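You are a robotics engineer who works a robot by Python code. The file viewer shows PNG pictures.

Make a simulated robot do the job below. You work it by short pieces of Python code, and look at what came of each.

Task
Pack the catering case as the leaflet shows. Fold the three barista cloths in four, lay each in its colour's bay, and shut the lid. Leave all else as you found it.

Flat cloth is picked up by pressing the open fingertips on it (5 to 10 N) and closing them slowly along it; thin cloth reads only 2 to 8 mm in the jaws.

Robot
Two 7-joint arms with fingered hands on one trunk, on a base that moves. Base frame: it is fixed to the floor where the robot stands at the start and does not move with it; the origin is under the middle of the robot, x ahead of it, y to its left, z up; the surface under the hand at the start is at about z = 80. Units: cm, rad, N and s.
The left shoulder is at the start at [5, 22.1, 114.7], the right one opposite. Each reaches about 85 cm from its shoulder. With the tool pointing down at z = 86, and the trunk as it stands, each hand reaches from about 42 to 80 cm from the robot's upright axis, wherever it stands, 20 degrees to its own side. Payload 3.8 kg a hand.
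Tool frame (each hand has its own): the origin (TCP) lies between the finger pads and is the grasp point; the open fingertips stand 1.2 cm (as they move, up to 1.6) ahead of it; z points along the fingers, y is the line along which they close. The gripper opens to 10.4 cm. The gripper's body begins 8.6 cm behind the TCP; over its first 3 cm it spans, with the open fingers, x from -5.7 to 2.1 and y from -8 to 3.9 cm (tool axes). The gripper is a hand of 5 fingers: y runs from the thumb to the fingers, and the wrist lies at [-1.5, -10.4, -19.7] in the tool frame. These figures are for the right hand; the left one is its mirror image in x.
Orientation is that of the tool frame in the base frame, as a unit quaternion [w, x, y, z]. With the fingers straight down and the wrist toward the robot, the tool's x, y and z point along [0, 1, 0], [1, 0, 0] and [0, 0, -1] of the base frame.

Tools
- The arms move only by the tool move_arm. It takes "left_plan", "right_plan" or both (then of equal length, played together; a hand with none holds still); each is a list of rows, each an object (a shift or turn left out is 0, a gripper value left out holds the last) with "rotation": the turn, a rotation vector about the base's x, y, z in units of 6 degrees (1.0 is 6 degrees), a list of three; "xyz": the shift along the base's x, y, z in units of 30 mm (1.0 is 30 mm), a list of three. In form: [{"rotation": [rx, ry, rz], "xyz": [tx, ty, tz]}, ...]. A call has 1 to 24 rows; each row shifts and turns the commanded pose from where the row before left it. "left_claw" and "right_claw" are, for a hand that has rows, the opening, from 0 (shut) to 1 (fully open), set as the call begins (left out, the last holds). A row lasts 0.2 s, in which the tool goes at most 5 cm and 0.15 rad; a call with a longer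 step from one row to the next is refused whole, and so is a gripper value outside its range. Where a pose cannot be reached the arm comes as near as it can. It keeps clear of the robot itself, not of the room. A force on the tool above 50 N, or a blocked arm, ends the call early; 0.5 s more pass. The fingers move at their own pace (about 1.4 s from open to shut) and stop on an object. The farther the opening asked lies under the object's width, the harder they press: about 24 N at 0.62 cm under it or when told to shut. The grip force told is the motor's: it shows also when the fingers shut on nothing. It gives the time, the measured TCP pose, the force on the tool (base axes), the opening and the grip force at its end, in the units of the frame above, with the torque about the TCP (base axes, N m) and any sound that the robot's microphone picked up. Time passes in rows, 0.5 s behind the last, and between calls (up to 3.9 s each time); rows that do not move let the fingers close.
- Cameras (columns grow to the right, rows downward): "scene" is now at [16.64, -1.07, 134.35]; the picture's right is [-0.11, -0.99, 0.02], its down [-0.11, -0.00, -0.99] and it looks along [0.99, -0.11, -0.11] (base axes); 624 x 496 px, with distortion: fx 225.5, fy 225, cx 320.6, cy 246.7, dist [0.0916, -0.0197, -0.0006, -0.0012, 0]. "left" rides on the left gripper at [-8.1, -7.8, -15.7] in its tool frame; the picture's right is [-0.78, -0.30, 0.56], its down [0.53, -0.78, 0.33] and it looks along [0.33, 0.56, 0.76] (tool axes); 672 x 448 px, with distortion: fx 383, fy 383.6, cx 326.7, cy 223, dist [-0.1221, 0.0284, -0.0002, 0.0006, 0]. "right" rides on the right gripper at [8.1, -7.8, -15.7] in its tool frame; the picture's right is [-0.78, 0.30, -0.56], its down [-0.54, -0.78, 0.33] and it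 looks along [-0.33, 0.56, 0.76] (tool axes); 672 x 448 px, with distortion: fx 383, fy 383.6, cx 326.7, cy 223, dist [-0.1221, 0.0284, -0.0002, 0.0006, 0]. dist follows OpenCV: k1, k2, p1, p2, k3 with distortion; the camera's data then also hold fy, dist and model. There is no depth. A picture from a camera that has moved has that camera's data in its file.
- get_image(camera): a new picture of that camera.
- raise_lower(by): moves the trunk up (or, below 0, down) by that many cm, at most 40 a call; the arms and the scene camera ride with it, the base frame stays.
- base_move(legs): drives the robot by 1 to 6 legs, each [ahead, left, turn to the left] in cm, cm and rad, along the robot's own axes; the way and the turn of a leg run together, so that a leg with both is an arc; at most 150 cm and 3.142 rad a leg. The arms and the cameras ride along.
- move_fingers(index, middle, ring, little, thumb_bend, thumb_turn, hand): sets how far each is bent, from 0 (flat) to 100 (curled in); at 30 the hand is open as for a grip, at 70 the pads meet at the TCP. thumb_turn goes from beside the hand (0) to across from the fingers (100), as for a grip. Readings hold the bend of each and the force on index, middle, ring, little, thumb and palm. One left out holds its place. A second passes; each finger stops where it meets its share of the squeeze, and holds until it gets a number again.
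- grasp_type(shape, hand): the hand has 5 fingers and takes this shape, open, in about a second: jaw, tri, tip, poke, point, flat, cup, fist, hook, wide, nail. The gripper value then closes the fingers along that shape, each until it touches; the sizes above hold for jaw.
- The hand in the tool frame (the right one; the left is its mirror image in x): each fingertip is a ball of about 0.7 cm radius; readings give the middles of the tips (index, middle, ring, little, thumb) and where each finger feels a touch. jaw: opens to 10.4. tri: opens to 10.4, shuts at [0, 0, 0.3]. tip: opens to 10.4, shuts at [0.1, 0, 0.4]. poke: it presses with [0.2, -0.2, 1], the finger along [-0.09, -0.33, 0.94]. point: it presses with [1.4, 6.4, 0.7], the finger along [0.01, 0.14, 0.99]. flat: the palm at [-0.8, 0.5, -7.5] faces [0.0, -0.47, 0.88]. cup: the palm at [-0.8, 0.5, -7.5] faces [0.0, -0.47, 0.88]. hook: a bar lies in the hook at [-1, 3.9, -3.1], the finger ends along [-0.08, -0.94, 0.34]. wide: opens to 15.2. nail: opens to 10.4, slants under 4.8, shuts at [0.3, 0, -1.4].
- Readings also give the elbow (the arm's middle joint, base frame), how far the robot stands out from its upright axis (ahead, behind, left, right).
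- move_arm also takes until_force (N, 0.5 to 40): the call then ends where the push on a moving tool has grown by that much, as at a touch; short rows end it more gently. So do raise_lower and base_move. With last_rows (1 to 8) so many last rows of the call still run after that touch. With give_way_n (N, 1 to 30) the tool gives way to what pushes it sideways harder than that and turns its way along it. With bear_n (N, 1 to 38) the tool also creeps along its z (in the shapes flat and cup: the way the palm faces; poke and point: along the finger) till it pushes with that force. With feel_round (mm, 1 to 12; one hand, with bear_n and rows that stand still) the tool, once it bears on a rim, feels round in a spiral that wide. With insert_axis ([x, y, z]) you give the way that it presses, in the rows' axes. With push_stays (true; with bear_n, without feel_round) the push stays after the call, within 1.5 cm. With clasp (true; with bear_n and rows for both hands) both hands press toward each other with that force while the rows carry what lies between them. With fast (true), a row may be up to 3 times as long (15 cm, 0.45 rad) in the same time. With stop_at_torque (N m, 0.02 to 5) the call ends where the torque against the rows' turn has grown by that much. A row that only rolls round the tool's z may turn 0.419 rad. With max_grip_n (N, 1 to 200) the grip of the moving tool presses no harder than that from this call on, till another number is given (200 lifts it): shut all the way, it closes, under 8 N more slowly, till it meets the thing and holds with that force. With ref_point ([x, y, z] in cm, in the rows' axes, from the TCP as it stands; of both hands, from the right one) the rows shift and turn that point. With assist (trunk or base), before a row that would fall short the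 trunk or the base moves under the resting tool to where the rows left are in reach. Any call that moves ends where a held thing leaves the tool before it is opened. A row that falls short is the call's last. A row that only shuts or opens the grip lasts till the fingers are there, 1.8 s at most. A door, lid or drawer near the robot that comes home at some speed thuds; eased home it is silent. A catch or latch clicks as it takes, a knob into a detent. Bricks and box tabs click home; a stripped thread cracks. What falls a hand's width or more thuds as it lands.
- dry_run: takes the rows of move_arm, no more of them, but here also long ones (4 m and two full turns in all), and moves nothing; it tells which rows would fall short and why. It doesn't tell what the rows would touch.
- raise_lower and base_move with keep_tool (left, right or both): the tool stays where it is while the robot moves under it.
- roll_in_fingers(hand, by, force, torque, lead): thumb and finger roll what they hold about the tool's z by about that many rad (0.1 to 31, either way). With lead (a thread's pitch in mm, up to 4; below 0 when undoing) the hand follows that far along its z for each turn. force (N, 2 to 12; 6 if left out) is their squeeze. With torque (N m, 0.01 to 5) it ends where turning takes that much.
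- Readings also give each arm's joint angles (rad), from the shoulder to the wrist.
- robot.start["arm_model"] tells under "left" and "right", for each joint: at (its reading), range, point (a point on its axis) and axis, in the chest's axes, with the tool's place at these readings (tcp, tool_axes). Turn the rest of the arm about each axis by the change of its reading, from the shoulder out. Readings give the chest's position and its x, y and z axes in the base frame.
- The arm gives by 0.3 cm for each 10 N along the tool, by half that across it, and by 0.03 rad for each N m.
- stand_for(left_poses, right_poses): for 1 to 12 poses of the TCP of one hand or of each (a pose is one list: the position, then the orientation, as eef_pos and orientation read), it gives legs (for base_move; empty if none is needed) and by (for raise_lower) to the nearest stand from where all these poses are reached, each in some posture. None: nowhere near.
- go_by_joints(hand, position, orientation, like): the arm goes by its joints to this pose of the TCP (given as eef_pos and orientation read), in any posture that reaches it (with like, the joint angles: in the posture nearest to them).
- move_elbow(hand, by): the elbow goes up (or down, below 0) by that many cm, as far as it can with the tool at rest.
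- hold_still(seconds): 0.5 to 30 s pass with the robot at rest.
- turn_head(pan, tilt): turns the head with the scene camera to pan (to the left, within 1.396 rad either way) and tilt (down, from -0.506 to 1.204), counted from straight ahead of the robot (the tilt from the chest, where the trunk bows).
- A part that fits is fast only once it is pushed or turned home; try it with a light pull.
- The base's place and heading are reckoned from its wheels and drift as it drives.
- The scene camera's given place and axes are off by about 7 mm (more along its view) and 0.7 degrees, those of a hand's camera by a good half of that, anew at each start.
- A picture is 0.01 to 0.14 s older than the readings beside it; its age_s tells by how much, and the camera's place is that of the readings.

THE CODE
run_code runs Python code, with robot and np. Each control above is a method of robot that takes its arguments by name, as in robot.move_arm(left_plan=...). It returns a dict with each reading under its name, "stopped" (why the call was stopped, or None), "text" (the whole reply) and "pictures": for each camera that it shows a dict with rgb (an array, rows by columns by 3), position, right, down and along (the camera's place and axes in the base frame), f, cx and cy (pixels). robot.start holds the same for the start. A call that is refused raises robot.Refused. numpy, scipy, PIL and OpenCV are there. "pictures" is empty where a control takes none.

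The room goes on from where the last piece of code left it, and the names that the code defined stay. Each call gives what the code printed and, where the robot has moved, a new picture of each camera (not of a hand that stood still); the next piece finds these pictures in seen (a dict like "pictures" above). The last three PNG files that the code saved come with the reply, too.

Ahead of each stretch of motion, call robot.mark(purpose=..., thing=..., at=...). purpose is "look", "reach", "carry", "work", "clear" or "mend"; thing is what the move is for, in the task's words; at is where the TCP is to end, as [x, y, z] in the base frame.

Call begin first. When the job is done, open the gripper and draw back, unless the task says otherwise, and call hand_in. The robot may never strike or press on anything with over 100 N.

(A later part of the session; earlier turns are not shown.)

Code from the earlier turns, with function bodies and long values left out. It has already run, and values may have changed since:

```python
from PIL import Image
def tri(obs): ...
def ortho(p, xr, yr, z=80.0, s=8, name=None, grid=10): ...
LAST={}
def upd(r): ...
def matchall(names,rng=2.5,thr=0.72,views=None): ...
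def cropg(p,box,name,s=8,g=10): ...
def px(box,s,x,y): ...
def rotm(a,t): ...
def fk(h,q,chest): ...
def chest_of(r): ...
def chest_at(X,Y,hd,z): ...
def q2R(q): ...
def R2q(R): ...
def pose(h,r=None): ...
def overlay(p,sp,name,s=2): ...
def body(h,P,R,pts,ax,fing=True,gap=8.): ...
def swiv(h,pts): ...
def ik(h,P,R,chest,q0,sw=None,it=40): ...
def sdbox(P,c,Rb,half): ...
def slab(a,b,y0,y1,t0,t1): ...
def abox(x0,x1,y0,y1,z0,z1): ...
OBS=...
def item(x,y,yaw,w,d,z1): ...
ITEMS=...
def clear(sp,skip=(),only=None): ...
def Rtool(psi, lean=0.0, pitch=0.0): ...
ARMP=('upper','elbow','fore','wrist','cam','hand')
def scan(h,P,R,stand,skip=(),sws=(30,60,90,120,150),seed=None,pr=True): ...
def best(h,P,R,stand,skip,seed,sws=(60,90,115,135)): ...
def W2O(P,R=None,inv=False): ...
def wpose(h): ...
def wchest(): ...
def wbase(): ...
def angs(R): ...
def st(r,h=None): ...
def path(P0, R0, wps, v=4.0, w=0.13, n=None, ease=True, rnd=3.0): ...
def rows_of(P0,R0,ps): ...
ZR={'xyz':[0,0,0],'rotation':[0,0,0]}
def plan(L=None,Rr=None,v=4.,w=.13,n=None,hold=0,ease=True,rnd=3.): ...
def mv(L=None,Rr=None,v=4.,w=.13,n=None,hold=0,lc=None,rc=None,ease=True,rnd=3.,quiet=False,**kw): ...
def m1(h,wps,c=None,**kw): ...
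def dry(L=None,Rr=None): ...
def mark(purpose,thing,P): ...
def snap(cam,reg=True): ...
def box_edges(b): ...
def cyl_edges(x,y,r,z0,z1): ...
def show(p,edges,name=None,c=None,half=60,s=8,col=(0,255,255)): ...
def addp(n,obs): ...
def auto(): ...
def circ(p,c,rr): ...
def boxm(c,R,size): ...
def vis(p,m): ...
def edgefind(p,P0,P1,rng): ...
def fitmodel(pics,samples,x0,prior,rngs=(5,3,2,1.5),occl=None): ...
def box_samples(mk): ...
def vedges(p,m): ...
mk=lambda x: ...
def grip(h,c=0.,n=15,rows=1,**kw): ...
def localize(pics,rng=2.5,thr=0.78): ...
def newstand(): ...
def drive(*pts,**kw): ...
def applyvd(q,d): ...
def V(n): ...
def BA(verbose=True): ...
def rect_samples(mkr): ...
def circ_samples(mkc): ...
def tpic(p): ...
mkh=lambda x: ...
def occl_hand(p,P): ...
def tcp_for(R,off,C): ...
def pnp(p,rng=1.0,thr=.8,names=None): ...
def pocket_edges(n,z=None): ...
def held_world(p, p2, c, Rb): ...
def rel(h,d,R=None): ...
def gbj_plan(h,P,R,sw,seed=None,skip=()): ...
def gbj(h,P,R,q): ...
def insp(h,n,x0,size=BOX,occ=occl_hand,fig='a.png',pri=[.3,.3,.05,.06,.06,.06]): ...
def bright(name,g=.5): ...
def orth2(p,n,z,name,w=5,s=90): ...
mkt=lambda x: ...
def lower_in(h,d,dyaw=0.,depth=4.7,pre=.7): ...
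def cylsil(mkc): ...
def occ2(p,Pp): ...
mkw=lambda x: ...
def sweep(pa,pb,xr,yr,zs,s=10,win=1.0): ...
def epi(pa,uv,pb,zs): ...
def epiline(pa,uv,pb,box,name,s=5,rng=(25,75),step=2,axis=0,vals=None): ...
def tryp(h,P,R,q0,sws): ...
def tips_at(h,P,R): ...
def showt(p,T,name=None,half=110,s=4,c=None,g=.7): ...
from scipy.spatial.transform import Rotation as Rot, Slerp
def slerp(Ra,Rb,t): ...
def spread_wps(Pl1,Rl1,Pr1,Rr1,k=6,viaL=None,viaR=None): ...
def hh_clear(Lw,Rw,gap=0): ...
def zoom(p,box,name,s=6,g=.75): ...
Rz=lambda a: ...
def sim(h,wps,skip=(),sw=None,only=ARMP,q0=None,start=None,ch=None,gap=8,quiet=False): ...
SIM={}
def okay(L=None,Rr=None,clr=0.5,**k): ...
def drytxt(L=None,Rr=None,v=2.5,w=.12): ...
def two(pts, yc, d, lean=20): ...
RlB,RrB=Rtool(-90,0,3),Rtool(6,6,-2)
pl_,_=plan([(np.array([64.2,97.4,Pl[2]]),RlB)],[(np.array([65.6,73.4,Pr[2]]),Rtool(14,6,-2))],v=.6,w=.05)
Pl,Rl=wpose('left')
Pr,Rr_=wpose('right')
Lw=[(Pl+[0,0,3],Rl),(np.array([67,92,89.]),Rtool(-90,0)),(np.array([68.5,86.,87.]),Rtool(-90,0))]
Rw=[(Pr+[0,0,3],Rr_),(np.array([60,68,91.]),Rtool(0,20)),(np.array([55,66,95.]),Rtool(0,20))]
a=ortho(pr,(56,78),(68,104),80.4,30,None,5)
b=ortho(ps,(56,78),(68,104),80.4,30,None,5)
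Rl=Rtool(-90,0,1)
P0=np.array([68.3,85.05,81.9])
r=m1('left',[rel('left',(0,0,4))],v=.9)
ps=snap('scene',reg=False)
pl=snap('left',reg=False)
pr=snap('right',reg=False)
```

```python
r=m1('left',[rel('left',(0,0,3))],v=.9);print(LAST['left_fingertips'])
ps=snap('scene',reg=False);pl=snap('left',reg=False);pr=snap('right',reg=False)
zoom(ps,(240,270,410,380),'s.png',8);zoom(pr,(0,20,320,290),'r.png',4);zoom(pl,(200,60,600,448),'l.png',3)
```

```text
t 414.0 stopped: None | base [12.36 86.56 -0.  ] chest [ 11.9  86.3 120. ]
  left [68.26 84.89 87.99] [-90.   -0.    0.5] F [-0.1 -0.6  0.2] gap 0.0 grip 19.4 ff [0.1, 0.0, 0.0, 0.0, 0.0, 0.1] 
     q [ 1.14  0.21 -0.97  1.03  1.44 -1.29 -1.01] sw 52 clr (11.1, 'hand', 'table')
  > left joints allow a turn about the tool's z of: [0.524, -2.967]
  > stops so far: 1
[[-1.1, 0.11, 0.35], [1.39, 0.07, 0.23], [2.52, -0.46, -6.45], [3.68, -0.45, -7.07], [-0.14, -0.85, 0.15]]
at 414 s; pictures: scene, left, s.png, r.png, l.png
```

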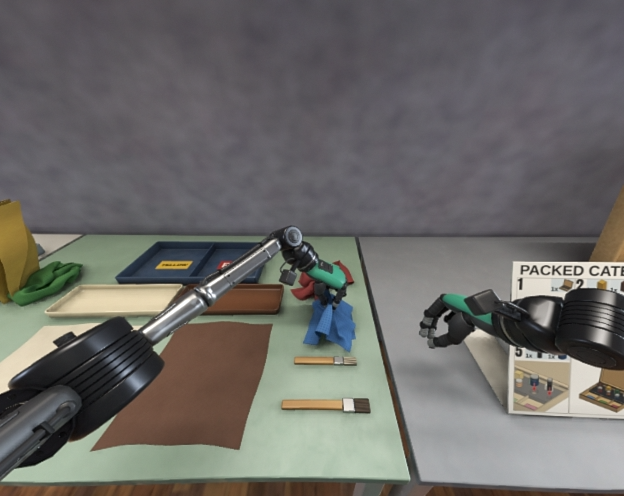

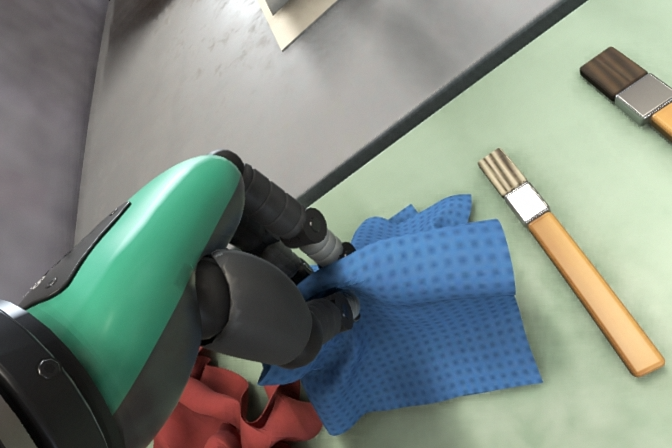

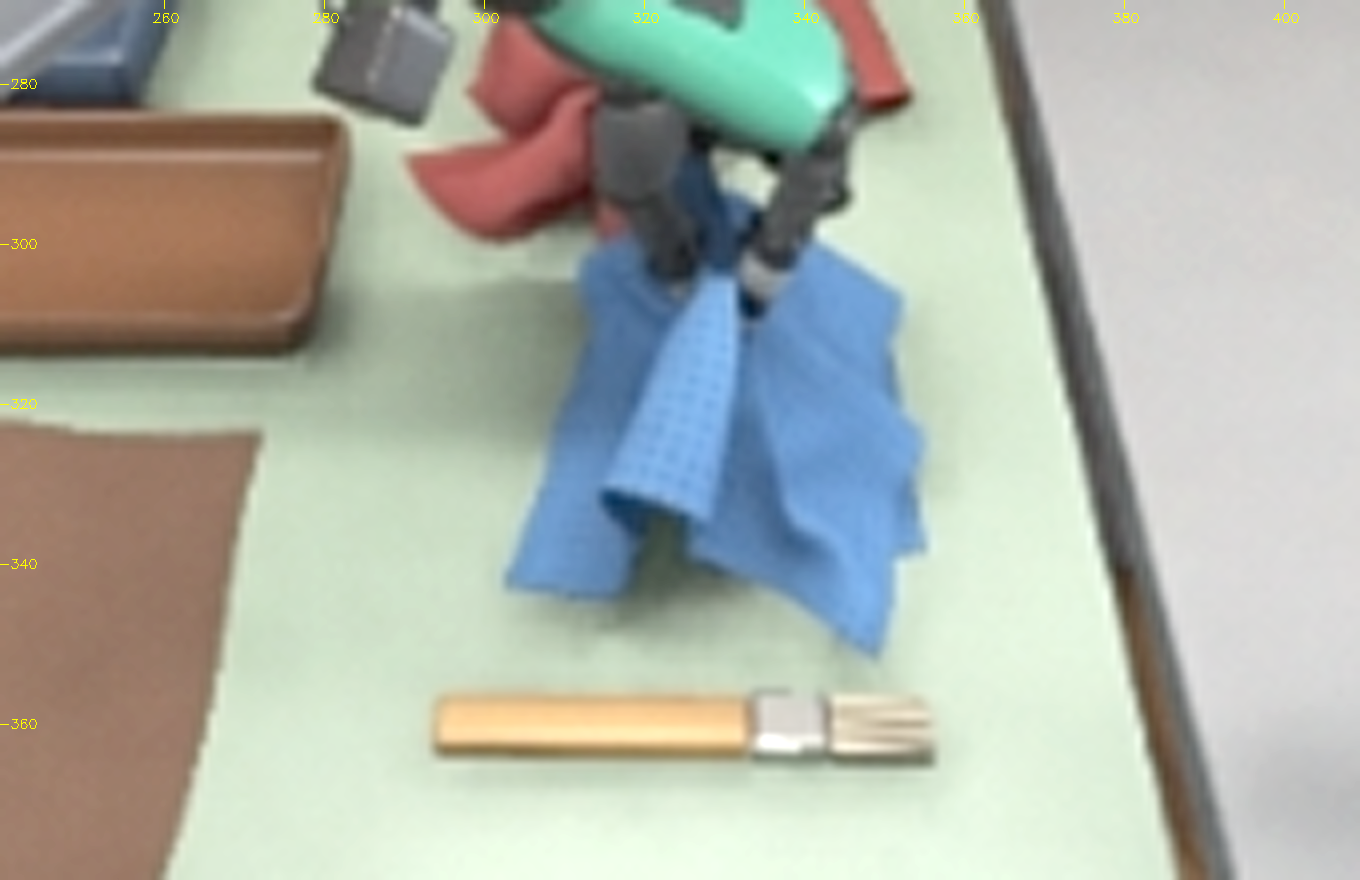

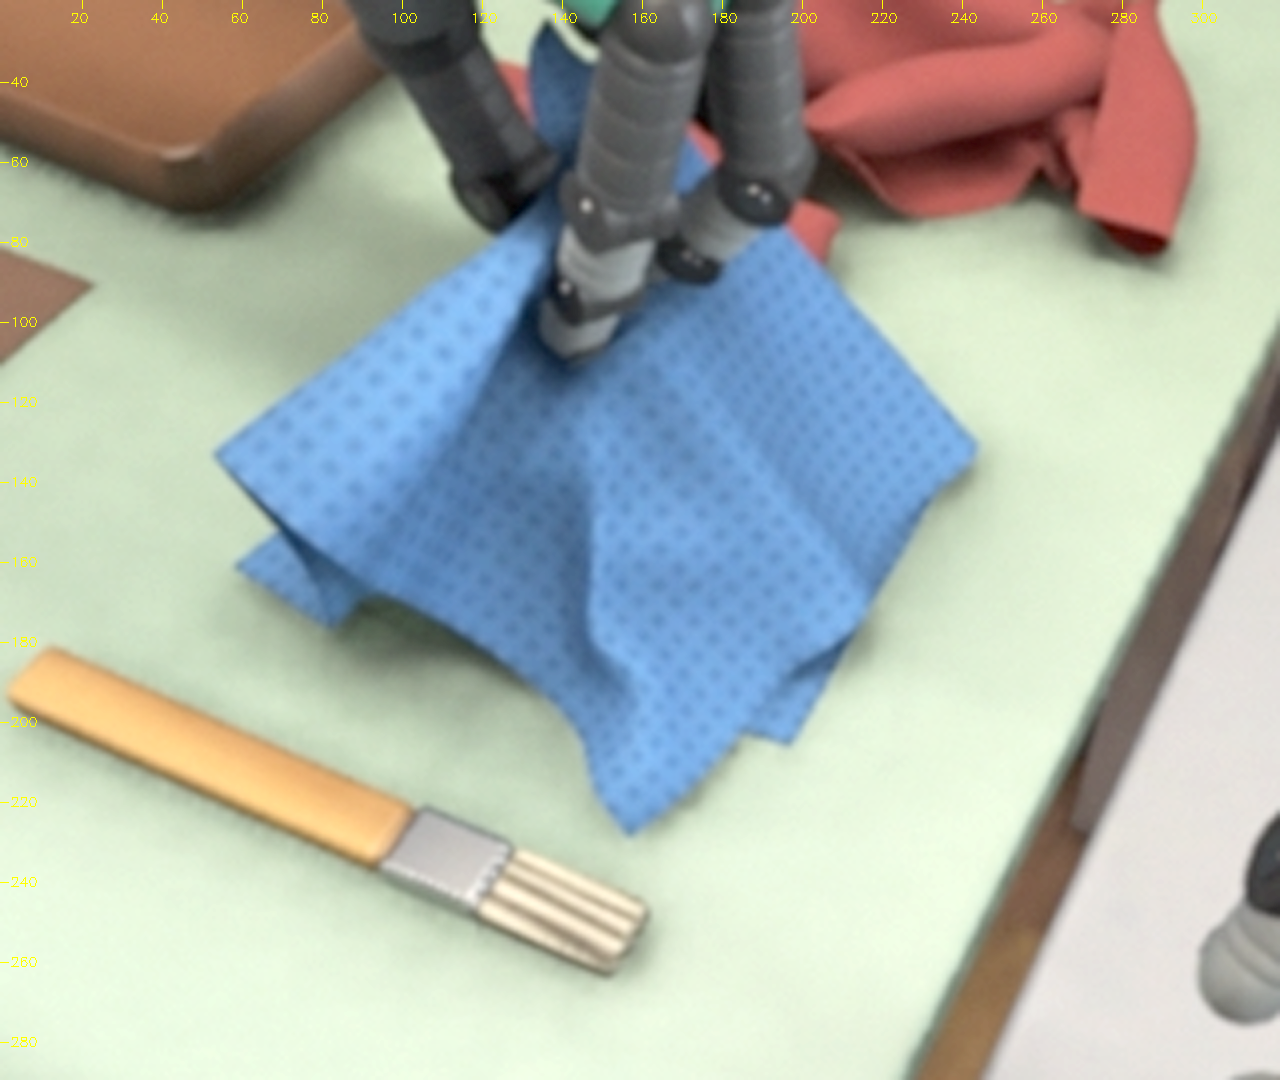

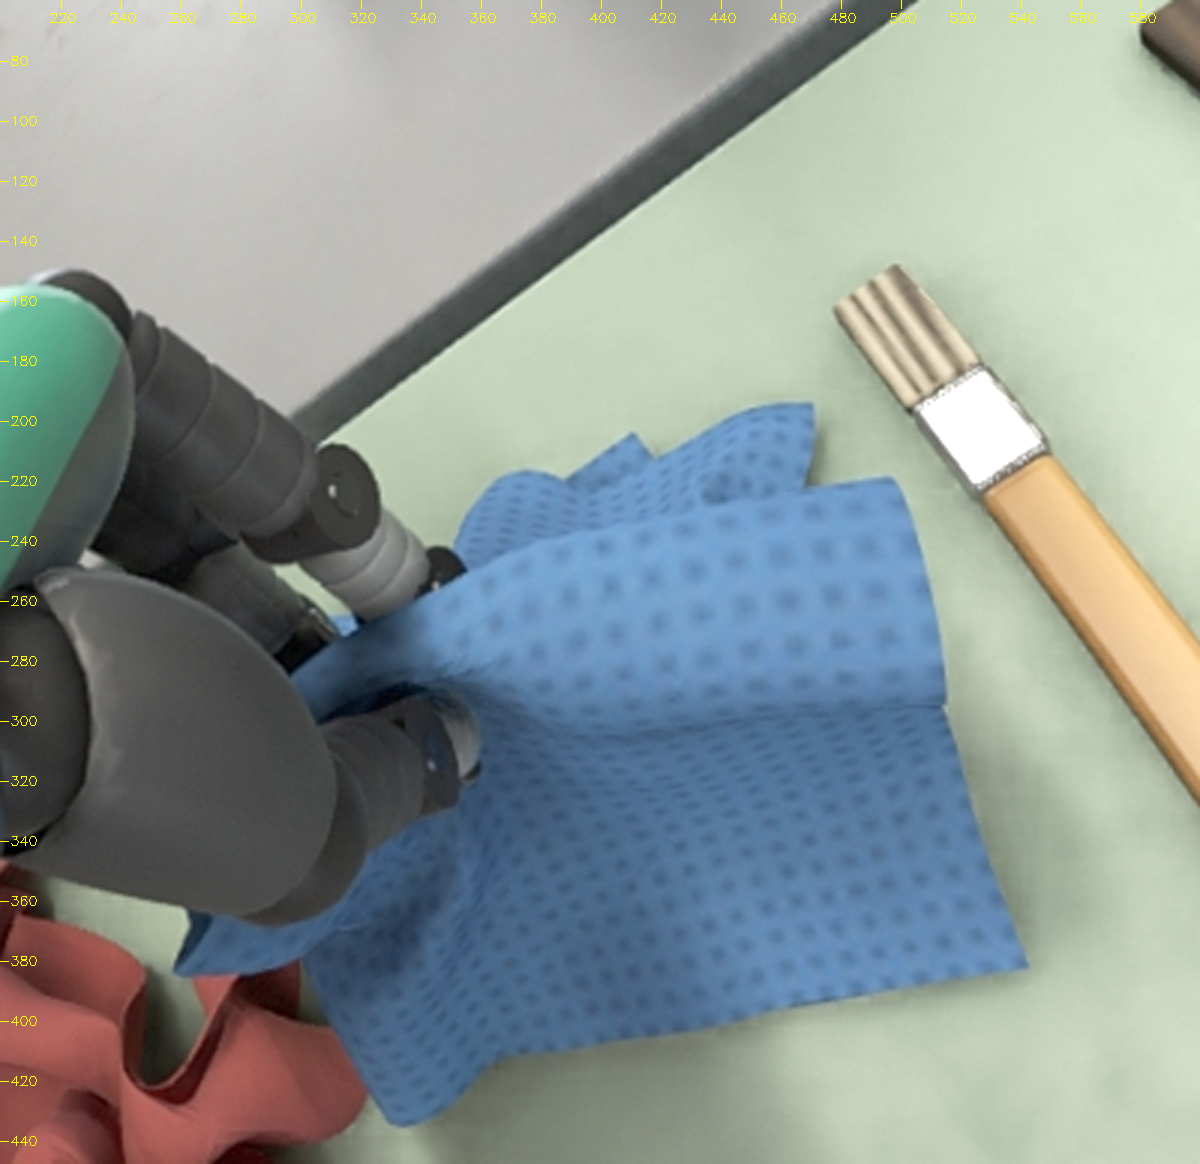

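```python
P,R=wpose('left')
r=m1('left',[(P+[0,0,6],R),(np.array([66,85,98.]),R)],v=1.3,hold=2);print(LAST['left_fingertips'])
ps=snap('scene',reg=False);pl=snap('left',reg=False);pr=snap('right',reg=False)
zoom(ps,(260,230,400,350),'s.png',8);zoom(pr,(0,0,320,240),'r.png',4);zoom(pl,(200,120,600,448),'l.png',3)
```

```text
t 416.7 stopped: None | base [12.36 86.56 -0.  ] chest [ 11.9  86.3 119.9]
  left [65.95 85.17 98.03] [-90.   -0.    0.5] F [ 0.1  0.4 -0.3] gap 0.0 grip 20.5 ff [0.0, 0.0, 0.0, 0.0, 0.1, 0.1] 
     q [ 1.23  0.3  -0.94  1.27  1.48 -1.42 -0.8 ] sw 54 clr (21.0, 'hand', 'table')
  > left joints allow a turn about the tool's z of: [0.873, -3.491]
  > stops so far: 1
[[-1.1, 0.11, 0.35], [1.39, 0.07, 0.23], [2.52, -0.46, -6.45], [3.68, -0.45, -7.07], [-0.14, -0.85, 0.15]]
at 418 s; pictures: scene, left, s.png, r.png, l.png
```

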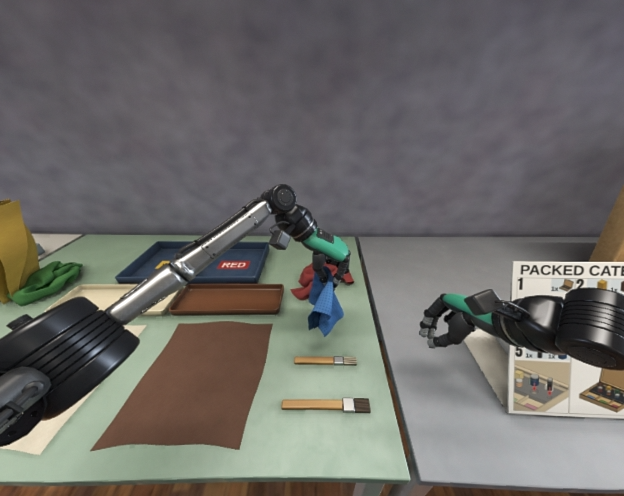

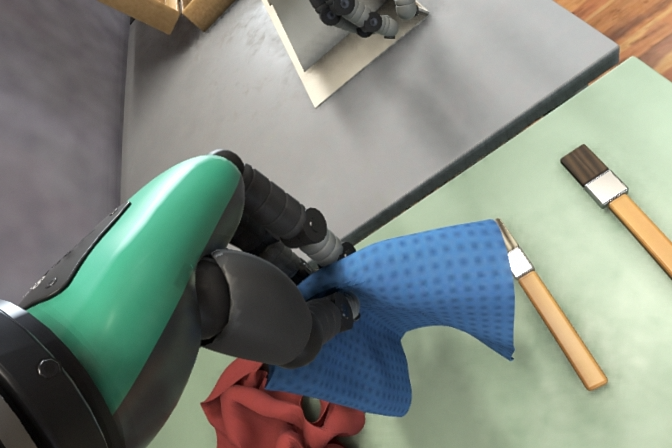

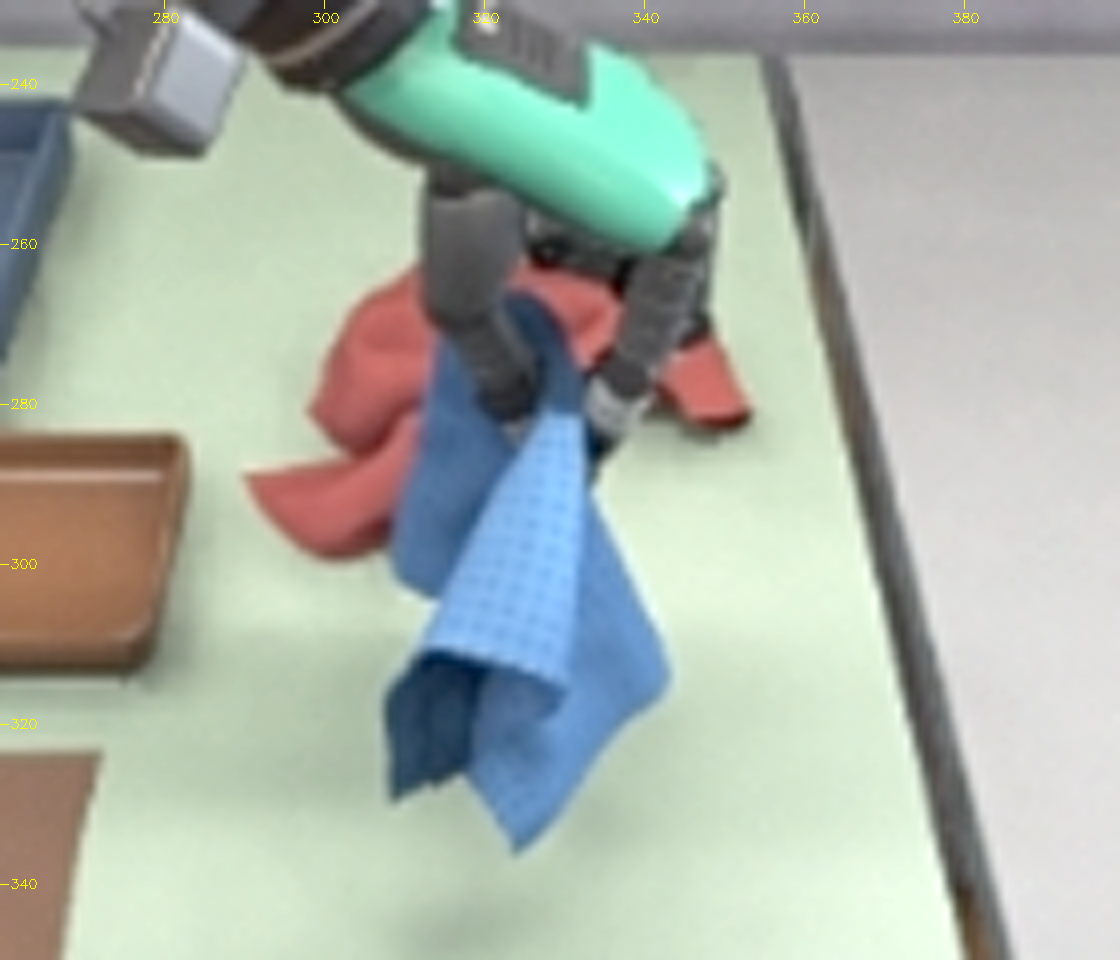

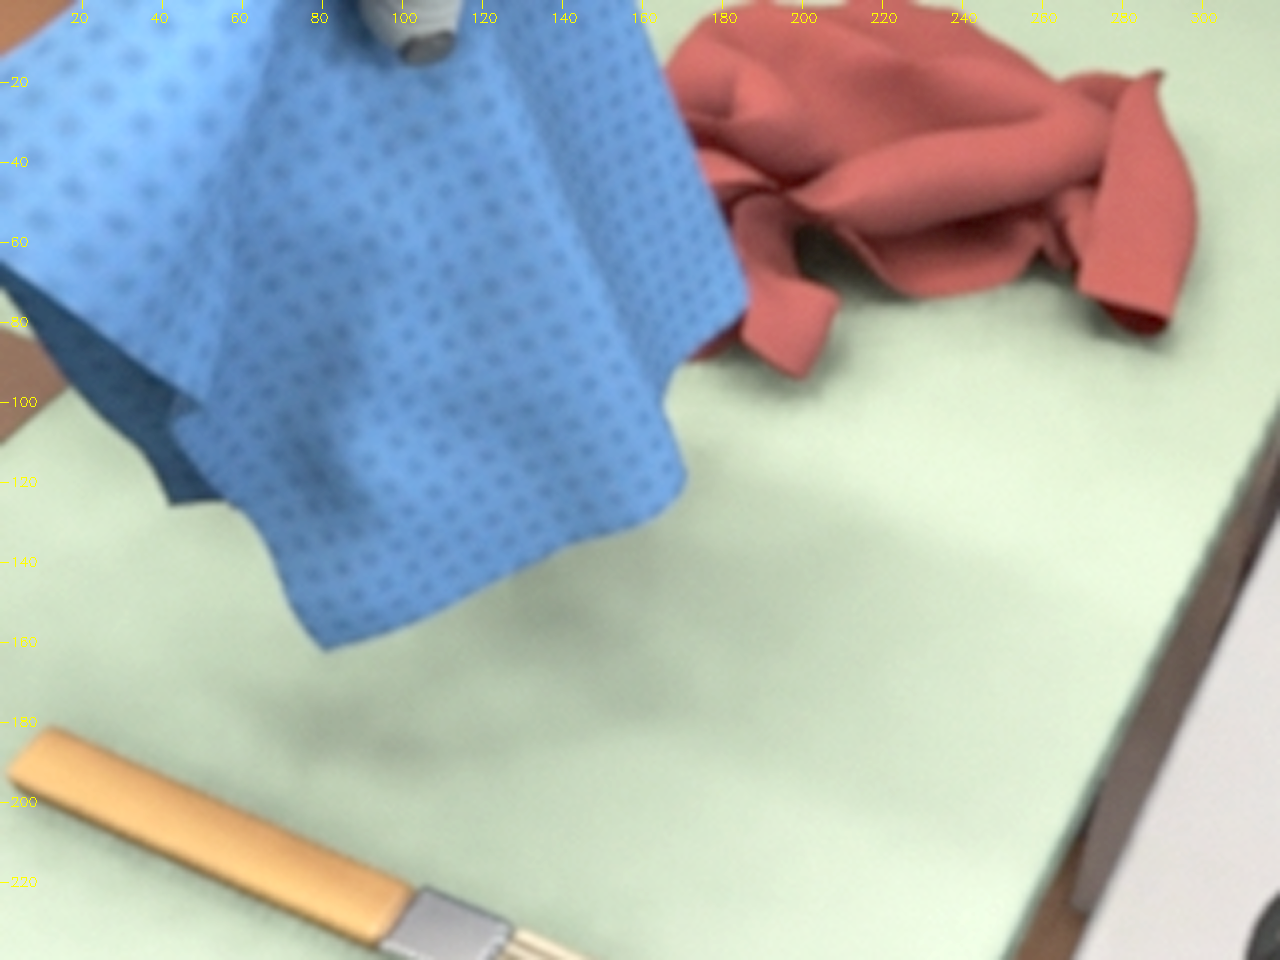

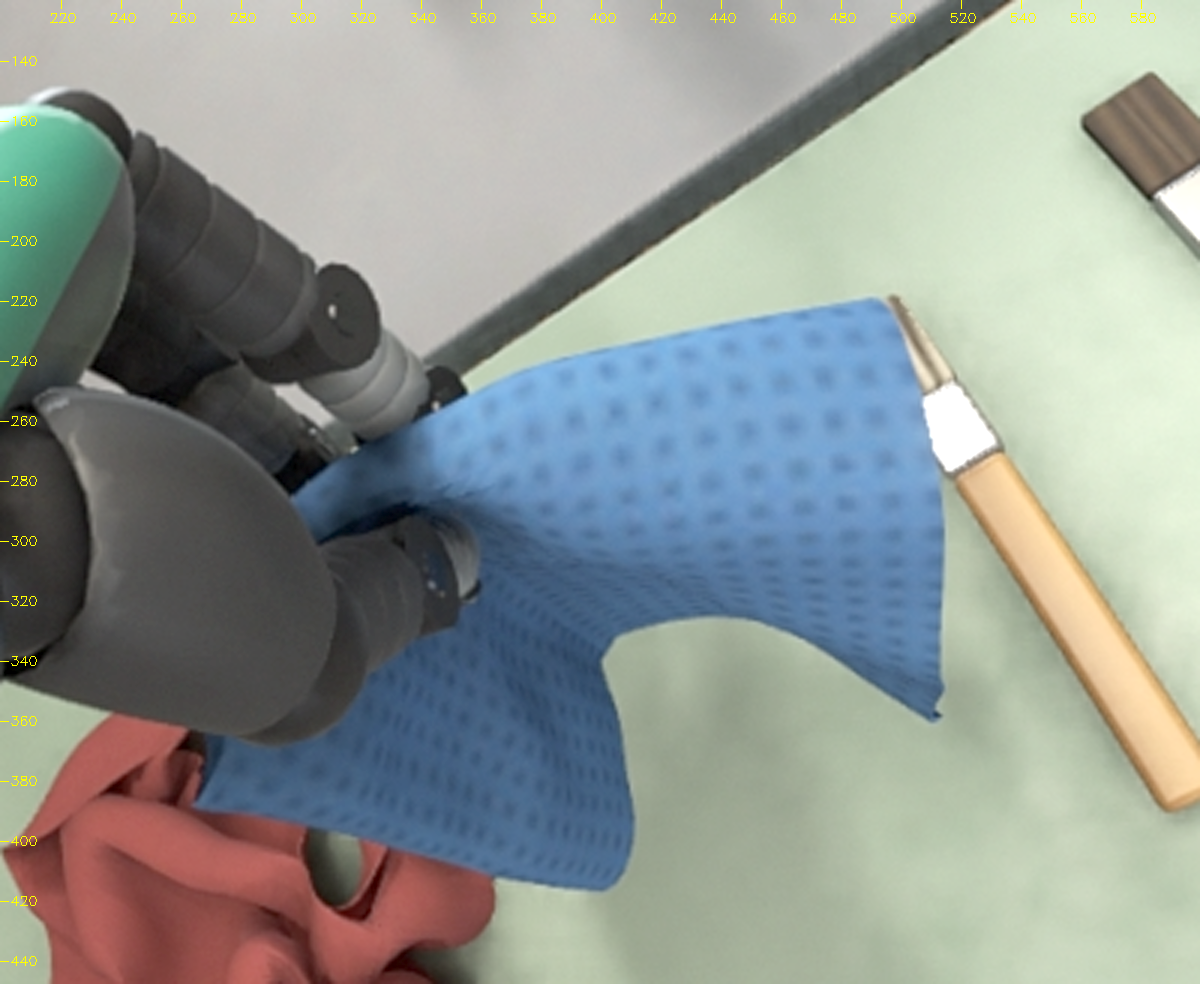

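```python
def drive_clear(pts,extra=None,gap=3):
    b0=np.array(wbase());ch=wchest();B=[]
    for h in('left','right'): B+=body(h,*fk(h,np.array(LAST[h+'_joint angles']),ch),gap=gap)
    if extra: B+=extra
    worst=(99,);prev=b0
    for p in pts:
        for t in np.linspace(0,1,40):
            b=prev+(np.array(p)-prev)*t;Rm=Rot.from_euler('z',b[2]-b0[2]).as_matrix()
            c=clear([(Rm@(s[0]-[b0[0],b0[1],0])+[b[0],b[1],0],s[1],s[2]) for s in B])
            if c[0]<worst[0]: worst=c+(np.round(b,1),)
        prev=np.array(p)
    print('drive clearance',worst);return worst[0]
Lw=[(np.array([59,86,110.]),Rtool(-90,0))];Rw=[(np.array([54,62,108.]),Rtool(0,20))]
mark('carry','blue cloth to its bay',[55.5,-3,96])
if okay(Lw,Rw,gap=1): r=mv(L=Lw,Rr=Rw,v=3)
P,_=wpose('left');cl_=[(P+[dx,0,dz],2.,'cloth') for dx in(-6,0,6) for dz in(-10,-4)]
pts=[(2,66,0),(2,-3,0)]
if drive_clear(pts,cl_)>2:
    r=drive(*pts)
    ps=snap('scene');pl_=snap('left');pr=snap('right');localize([ps,pl_,pr],4.0)
    ps=V(ps['name']);pl=V(pl_['name']);pr=V(pr['name']);print(wbase(),wpose('left')[0])
    ortho(ps,(40,90),(-60,12),81,16,'a.png',5)
```

```text
sim left worst (22.8, 'hand', 'table', array([65. , 85.3, 99.7])) err 0.0 margin 0.42 min|q6| 1.44 q [ 1.34  0.4  -0.85  1.6   1.58 -1.59 -0.49] sw 54
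sim right worst (9.1, 'hand', 'leaflet', array([54.7, 65. , 98.6])) err 0.0 margin 0.15 min|q6| 0.81 q [ 1.74  1.64 -1.42  2.33 -1.64  1.05 -2.27] sw 86
t 421.5 stopped: None | base [12.36 86.56 -0.  ] chest [ 11.9  86.3 119.9]
  left [ 59.01  86.08 109.96] [-89.9  -0.    0.5] F [-0.2  0.1  0.2] gap 0.0 grip 20.7 ff [0.0, 0.0, 0.1, 0.0, 0.1, 0.0] 
     q [ 1.33  0.39 -0.83  1.6   1.57 -1.59 -0.49] sw 53 clr (25.8, 'elbow', 'table')
  right [ 53.98  61.84 107.98] [  0.1 -19.8  -0.1] F [-0.5 -0.2  0.5] gap 0.55 grip 0.1 ff [0.0, 0.1, 0.1, 0.0, 0.0, 0.1] 
     q [ 1.7   1.64 -1.38  2.33 -1.63  1.05 -2.27] sw 86 clr (10.4, 'hand', 'leaflet')
  > left joints allow a turn about the tool's z of: [1.571, -3.84]
  > right joints allow a turn about the tool's z of: [5.585, -0.349]
  > stops so far: 1
drive clearance (3.6, 'cloth', 'leaflet', array([ 2. , 50.1,  0. ]))
t 428.6 stopped: None | base [ 2.35 -2.2   0.  ] chest [  2.1  -2.2 119.9]
  left [ 49.38  -2.67 109.98] [-90.    0.1   0.1] F [ 0.1 -0.4 -0.3] gap 0.0 grip 20.1 ff [0.0, 0.0, 0.0, 0.0, 0.1, 0.1] 
     q [ 1.33  0.39 -0.83  1.59  1.57 -1.6  -0.49] sw 53 clr (17.1, 'hand', 'leaflet')
  right [ 44.12 -26.76 107.85] [ -0.1 -19.9  -0. ] F [-0.1  0.  -0.5] gap 0.55 grip 0.2 ff [0.1, 0.0, 0.1, 0.0, 0.1, 0.0] 
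     q [ 1.69  1.64 -1.38  2.33 -1.63  1.05 -2.27] sw 86 clr (23.8, 'hand', 'cF')
  > stops so far: 1
loc [-0.222, -0.625, -0.005] [('S168', 19), ('L169', 3), ('R170', 6)] med 0.13 max 1.4
(np.float64(1.548512301181133), np.float64(-3.993421695868797), np.float64(0.002110349174640586)) [ 48.58  -4.47 109.98]
at 430 s; pictures: scene, right, left, a.png
```

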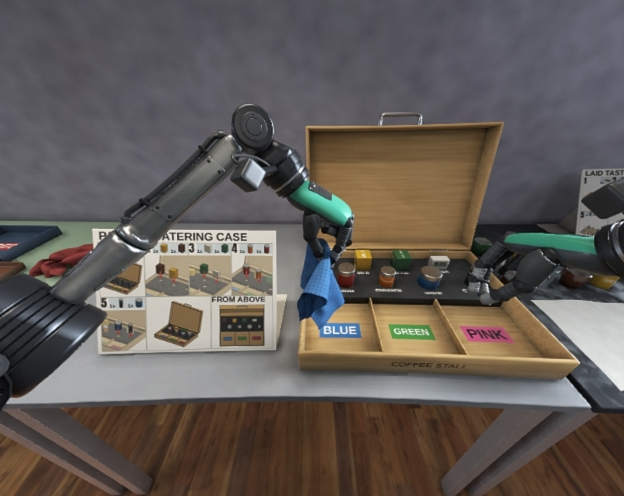

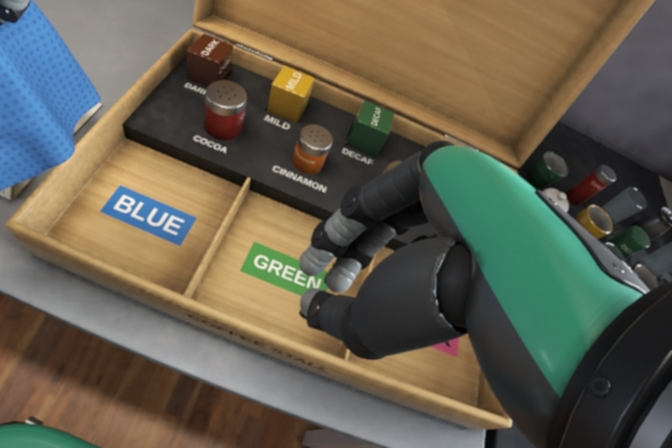

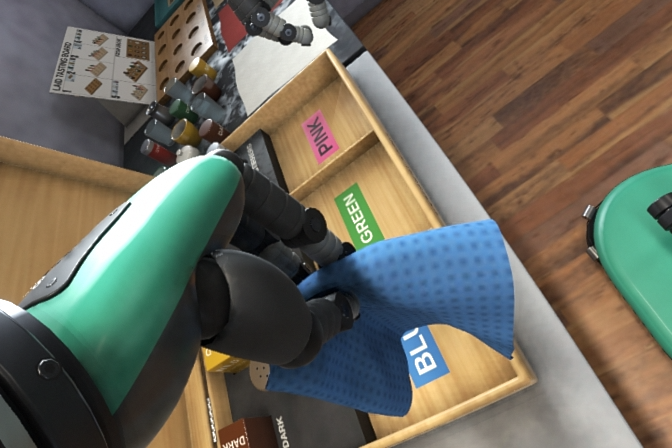

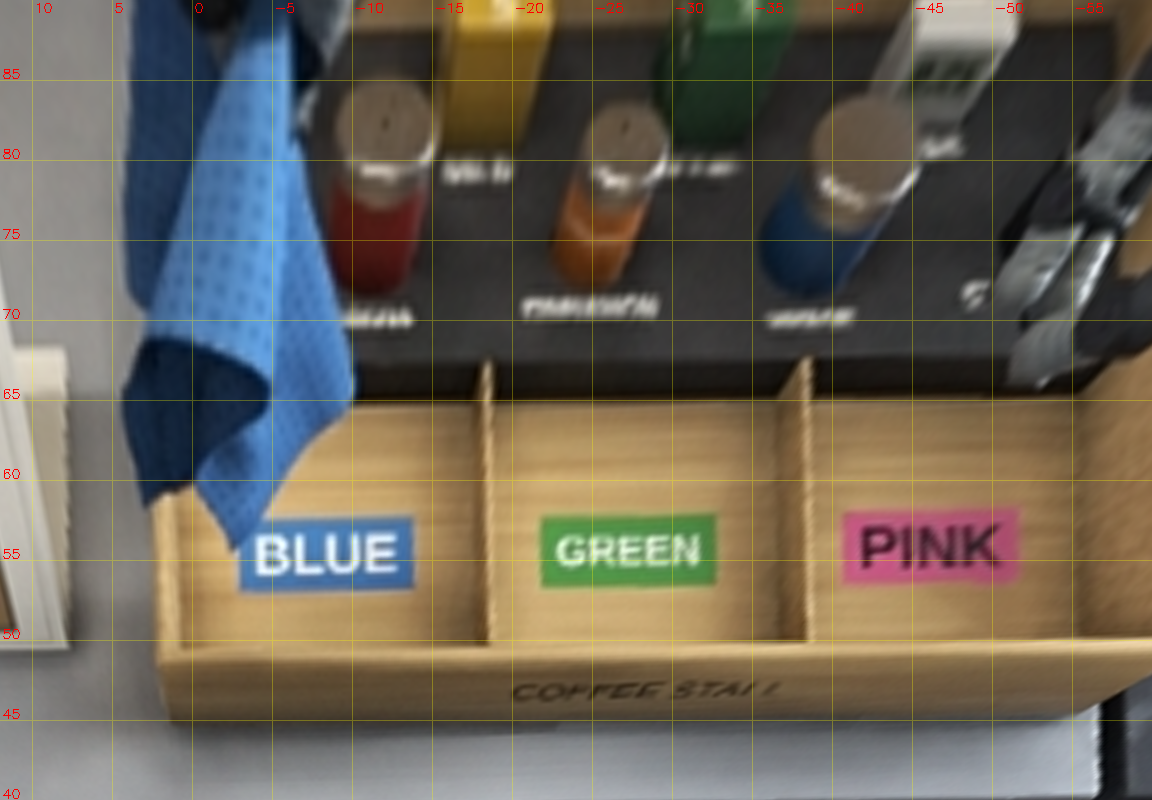

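```python
P,R=wpose('left')
zoom(ps,(280,220,380,345),'s.png',8);zoom(pr,(0,0,200,230),'r.png',4)
epiline(pl,[(513,358),(403,415),(268,388),(498,219),(402,335)],ps,(280,220,380,345),'e.png',8,vals=np.arange(38,60,2))
print(ITEMS.keys())
```

```text
dict_keys(['mild', 'dark', 'decaf', 'timer', 'cocoa', 'cinn', 'stir', 'sugar'])
at 430 s; pictures: s.png, r.png, e.png
```

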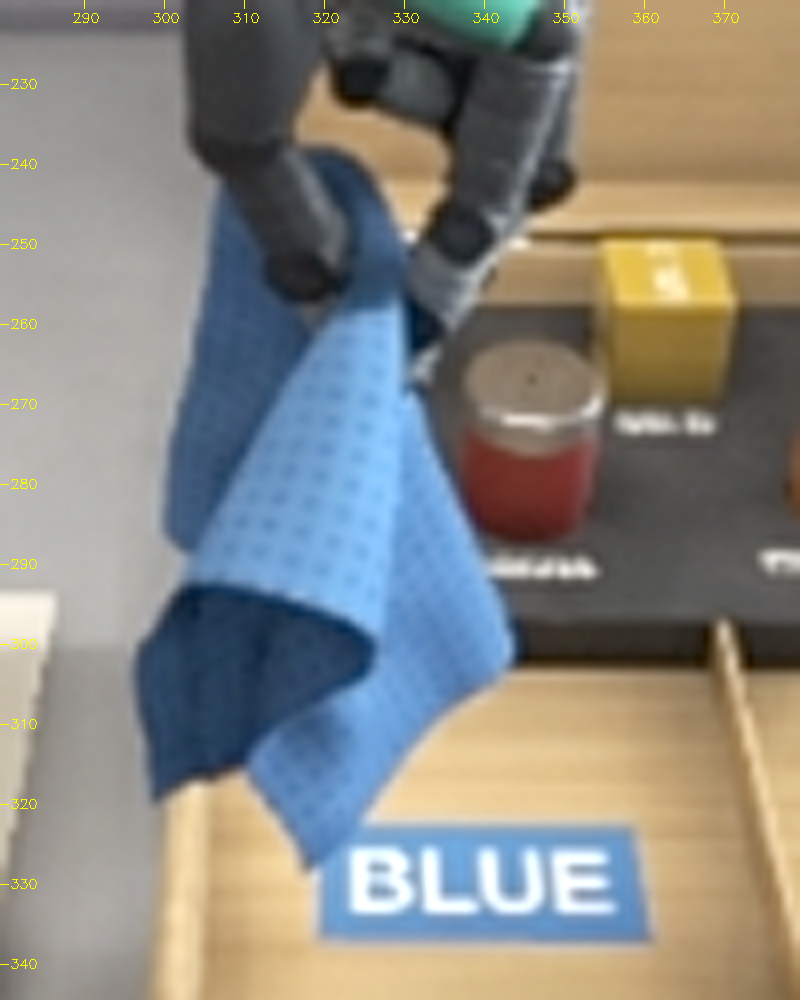

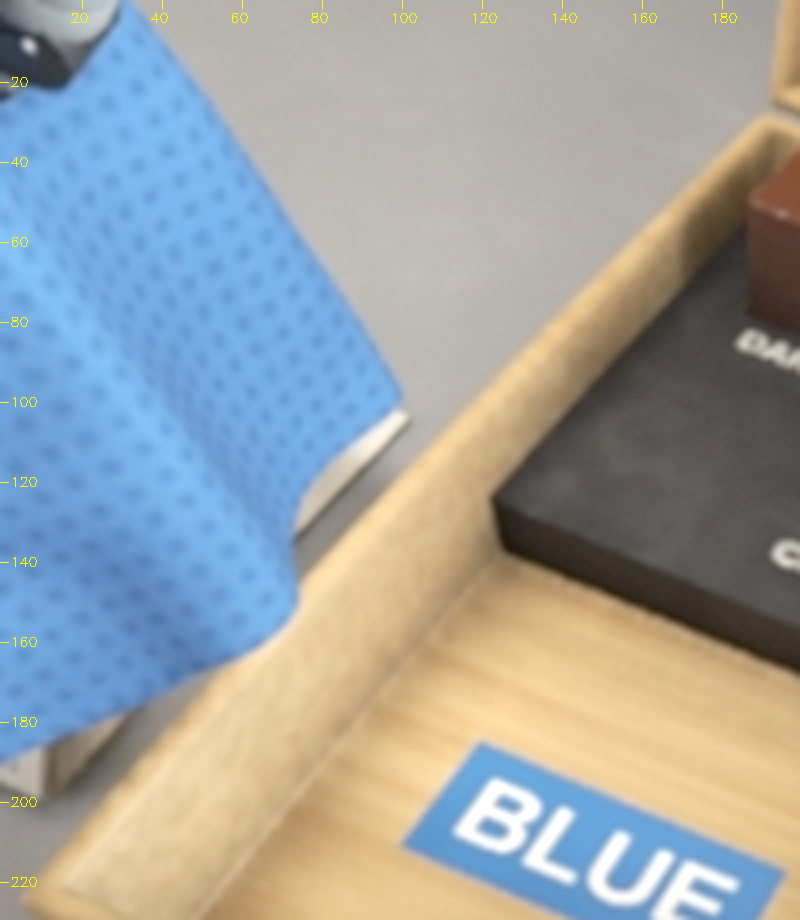

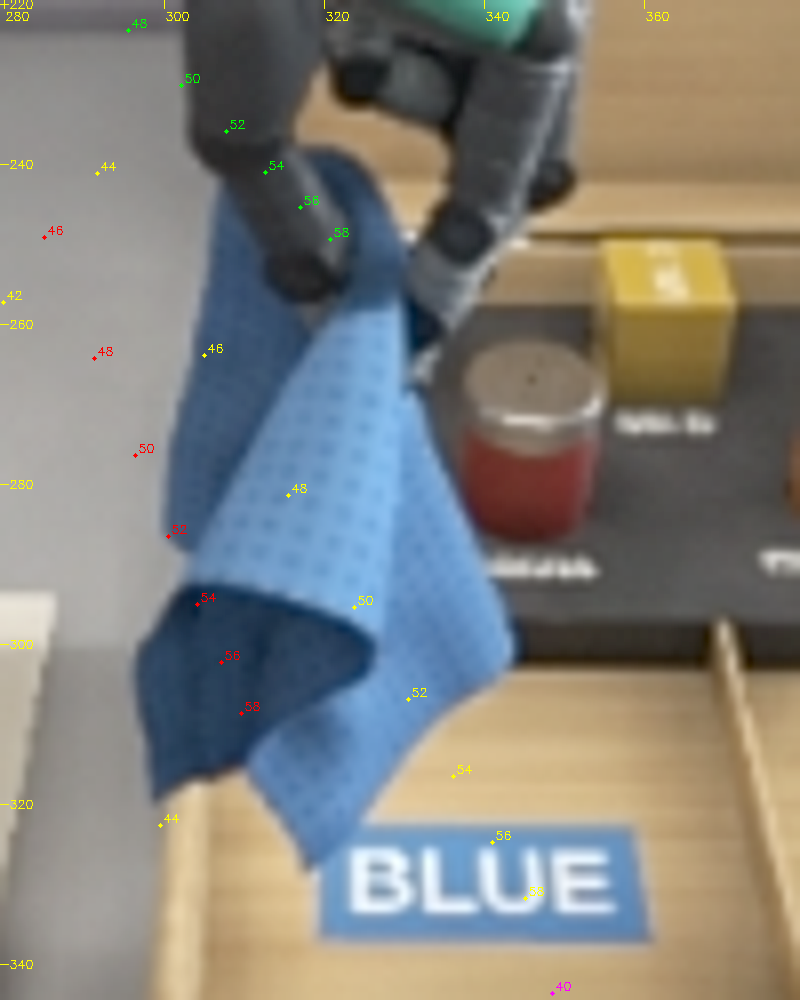

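```python
for o in ([(pl,513,358),(ps,298.7,319.5)],[(pl,403,415),(ps,301,287.5)],[(ps,343.5,302),(pr,72,155)],[(pl,498,219),(ps,324,298)]):
    c,e=tri(o);print(np.round(c-P,1),e)
a=ortho(pr,(42,70),(-22,6),81,25,None,5);b=ortho(pl,(42,70),(-22,6),81,25,None,5);Image.fromarray(np.hstack([a,b])).save('a.png')
OBS['div1']=(np.array([55.5,-17.7,82.5]),np.eye(3),np.array([9.3,.35,1.5]));OBS['div2']=(np.array([55.5,-36.7,82.5]),np.eye(3),np.array([9.3,.35,1.5]))
OBS['floor']=(np.array([55.5,-27,80.5]),np.eye(3),np.array([9.3,29,.5]))
for pt in (0,-15,-25):
    q,_,_=ik('left',np.array([56,-11.5,82.6]),Rtool(-90,0,pt),wchest(),LAST['left_joint angles'])
    for g in(0,2.5): print(pt,g,clear(body('left',*fk('left',q,wchest()),gap=g),skip=('floor','table')))
```

```text
[ -4.7   5.  -10.6] [array([-0.1, -0.1]), array([-0.,  0.])]
[  3.6   5.4 -10.6] [array([0., 0.]), array([-0., -0.])]
[  0.   -3.5 -10.7] [array([-0.3, -1. ]), array([-0. ,  2.6])]
[-8.3  0.4 -1.2] [array([-1.5, -1. ]), array([-0.5,  0.3])]
0 0 (2.8, 'hand', 'div1')
0 2.5 (2.3, 'fing', 'div1')
-15 0 (1.3, 'hand', 'div1')
-15 2.5 (1.3, 'hand', 'div1')
-25 0 (0.3, 'hand', 'div1')
-25 2.5 (0.3, 'hand', 'div1')
at 430 s; pictures: a.png
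```

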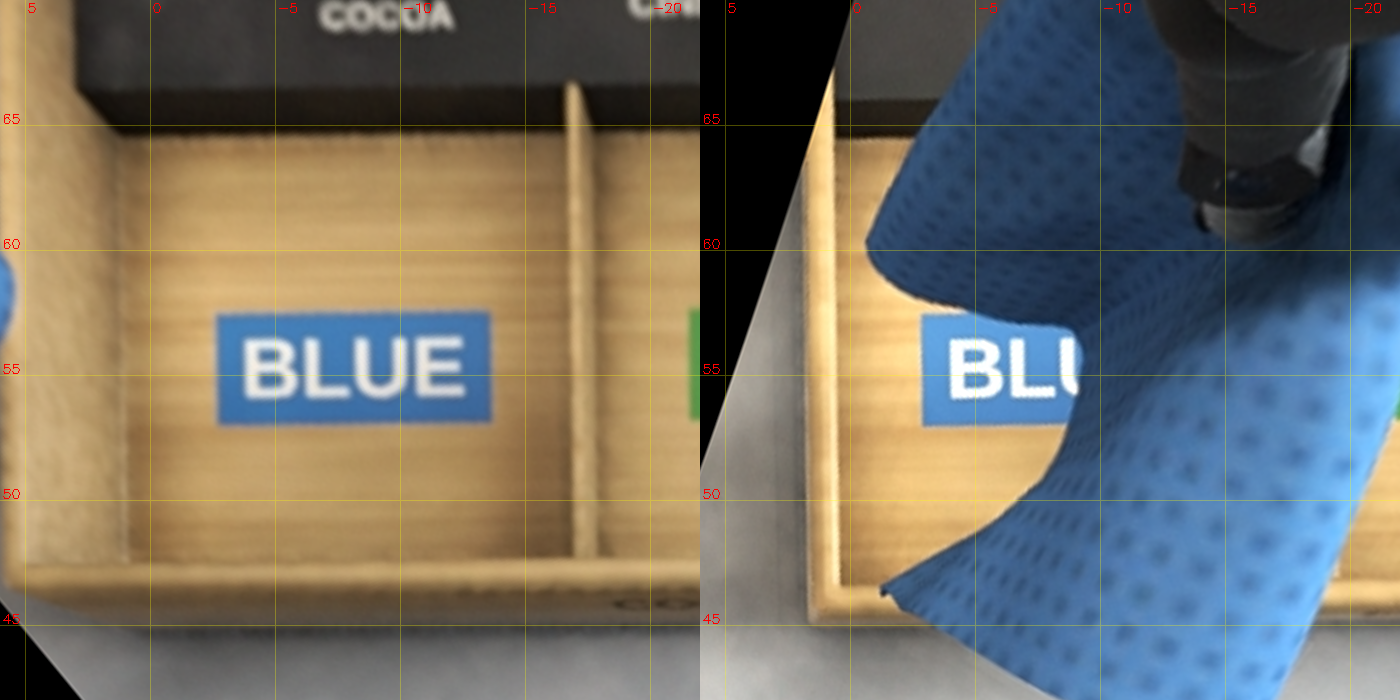

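```python
yb=-7.2
W1=[(np.array([45,-6,104.]),Rtool(-45,0,0)),(np.array([41,yb,96.]),Rtool(0,0,-3)),(np.array([41,yb,93.]),Rtool(0,0,-5))]
W2=[(np.array([46,yb,92.]),Rtool(0,0,-15)),(np.array([50,yb,89.8]),Rtool(0,0,-25)),(np.array([54,yb,86.5]),Rtool(0,0,-25)),(np.array([56.8,yb,84.]),Rtool(0,0,-20)),(np.array([58.6,yb,82.9]),Rtool(0,0,-15))]
hh_clear(W1+W2,[wpose('right')],1)
print(okay(W1+W2,None,gap=1,only=None,skip=('floor','table')))
sim('left',W2[-1:],start=W2[-2],q0=SIM['left']['q'],gap=3,only=None,skip=('floor','table'))
print(ARMP)
```

```text
hand-hand (np.float64(9.0), 'cam', 'fing', 24) dist 22.9 36.2
sim left worst (2.2, 'hand', 'ins', array([58.6, -7.2, 82.9])) err 0.0 margin 0.12 min|q6| 1.35 q [ 1.13  0.09 -1.18  1.09  0.65 -1.35  0.91] sw 58
True
sim left worst (2.0, 'fing', 'ins', array([58.6, -7.2, 82.9])) err 0.0 margin 0.49 min|q6| 1.35 q [ 1.13  0.09 -1.18  1.09  0.65 -1.35  0.91] sw 58
('upper', 'elbow', 'fore', 'wrist', 'cam', 'hand')
at 430 s; pictures: scene
```

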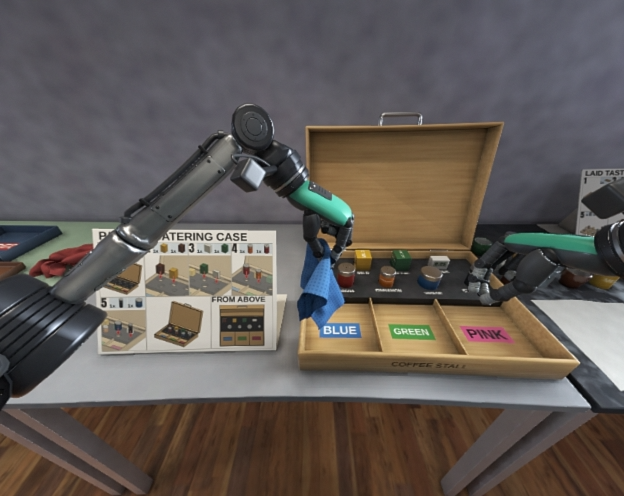

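```python
mark('carry','blue cloth to its bay',W2[-1][0])
r=m1('left',W1,v=2.5,w=.11)
r=m1('left',W2[:3],v=1.3,w=.08,rnd=2)
ps=snap('scene',reg=False);pl=snap('left',reg=False);pr=snap('right',reg=False)
zoom(ps,(280,280,400,400),'s.png',8);zoom(pr,(0,100,280,330),'r.png',4)
```

```text
t 433.8 stopped: None | base [ 1.54 -3.98  0.  ] chest [  1.2  -4.1 119.9]
  left [41.06 -7.21 93.11] [-0.1 -0.2 -5. ] F [0.1 0.1 0.1] gap 0.0 grip 19.9 ff [0.1, 0.0, 0.0, 0.1, 0.1, 0.0] 
     q [ 1.04  0.34 -1.23  2.08  0.5  -1.85  1.35] sw 57 clr (9.8, 'hand', 'cF')
  > left joints allow a turn about the tool's z of: [4.189, -1.571]
  > stops so far: 1
t 437.4 stopped: None | base [ 1.54 -3.98  0.  ] chest [  1.2  -4.1 119.9]
  left [53.82 -7.12 86.29] [ -0.2   0.4 -25. ] F [-0.5 -0.3 -1. ] gap 0.0 grip 19.8 ff [0.0, 0.1, 0.1, 0.1, 0.0, 0.0] 
     q [ 1.14  0.12 -1.11  1.21  0.78 -1.57  0.91] sw 55 clr (5.0, 'hand', 'cL')
  > left joints allow a turn about the tool's z of: [1.396, -0.873]
  > stops so far: 1
at 437 s; pictures: scene, left, s.png, r.png
```

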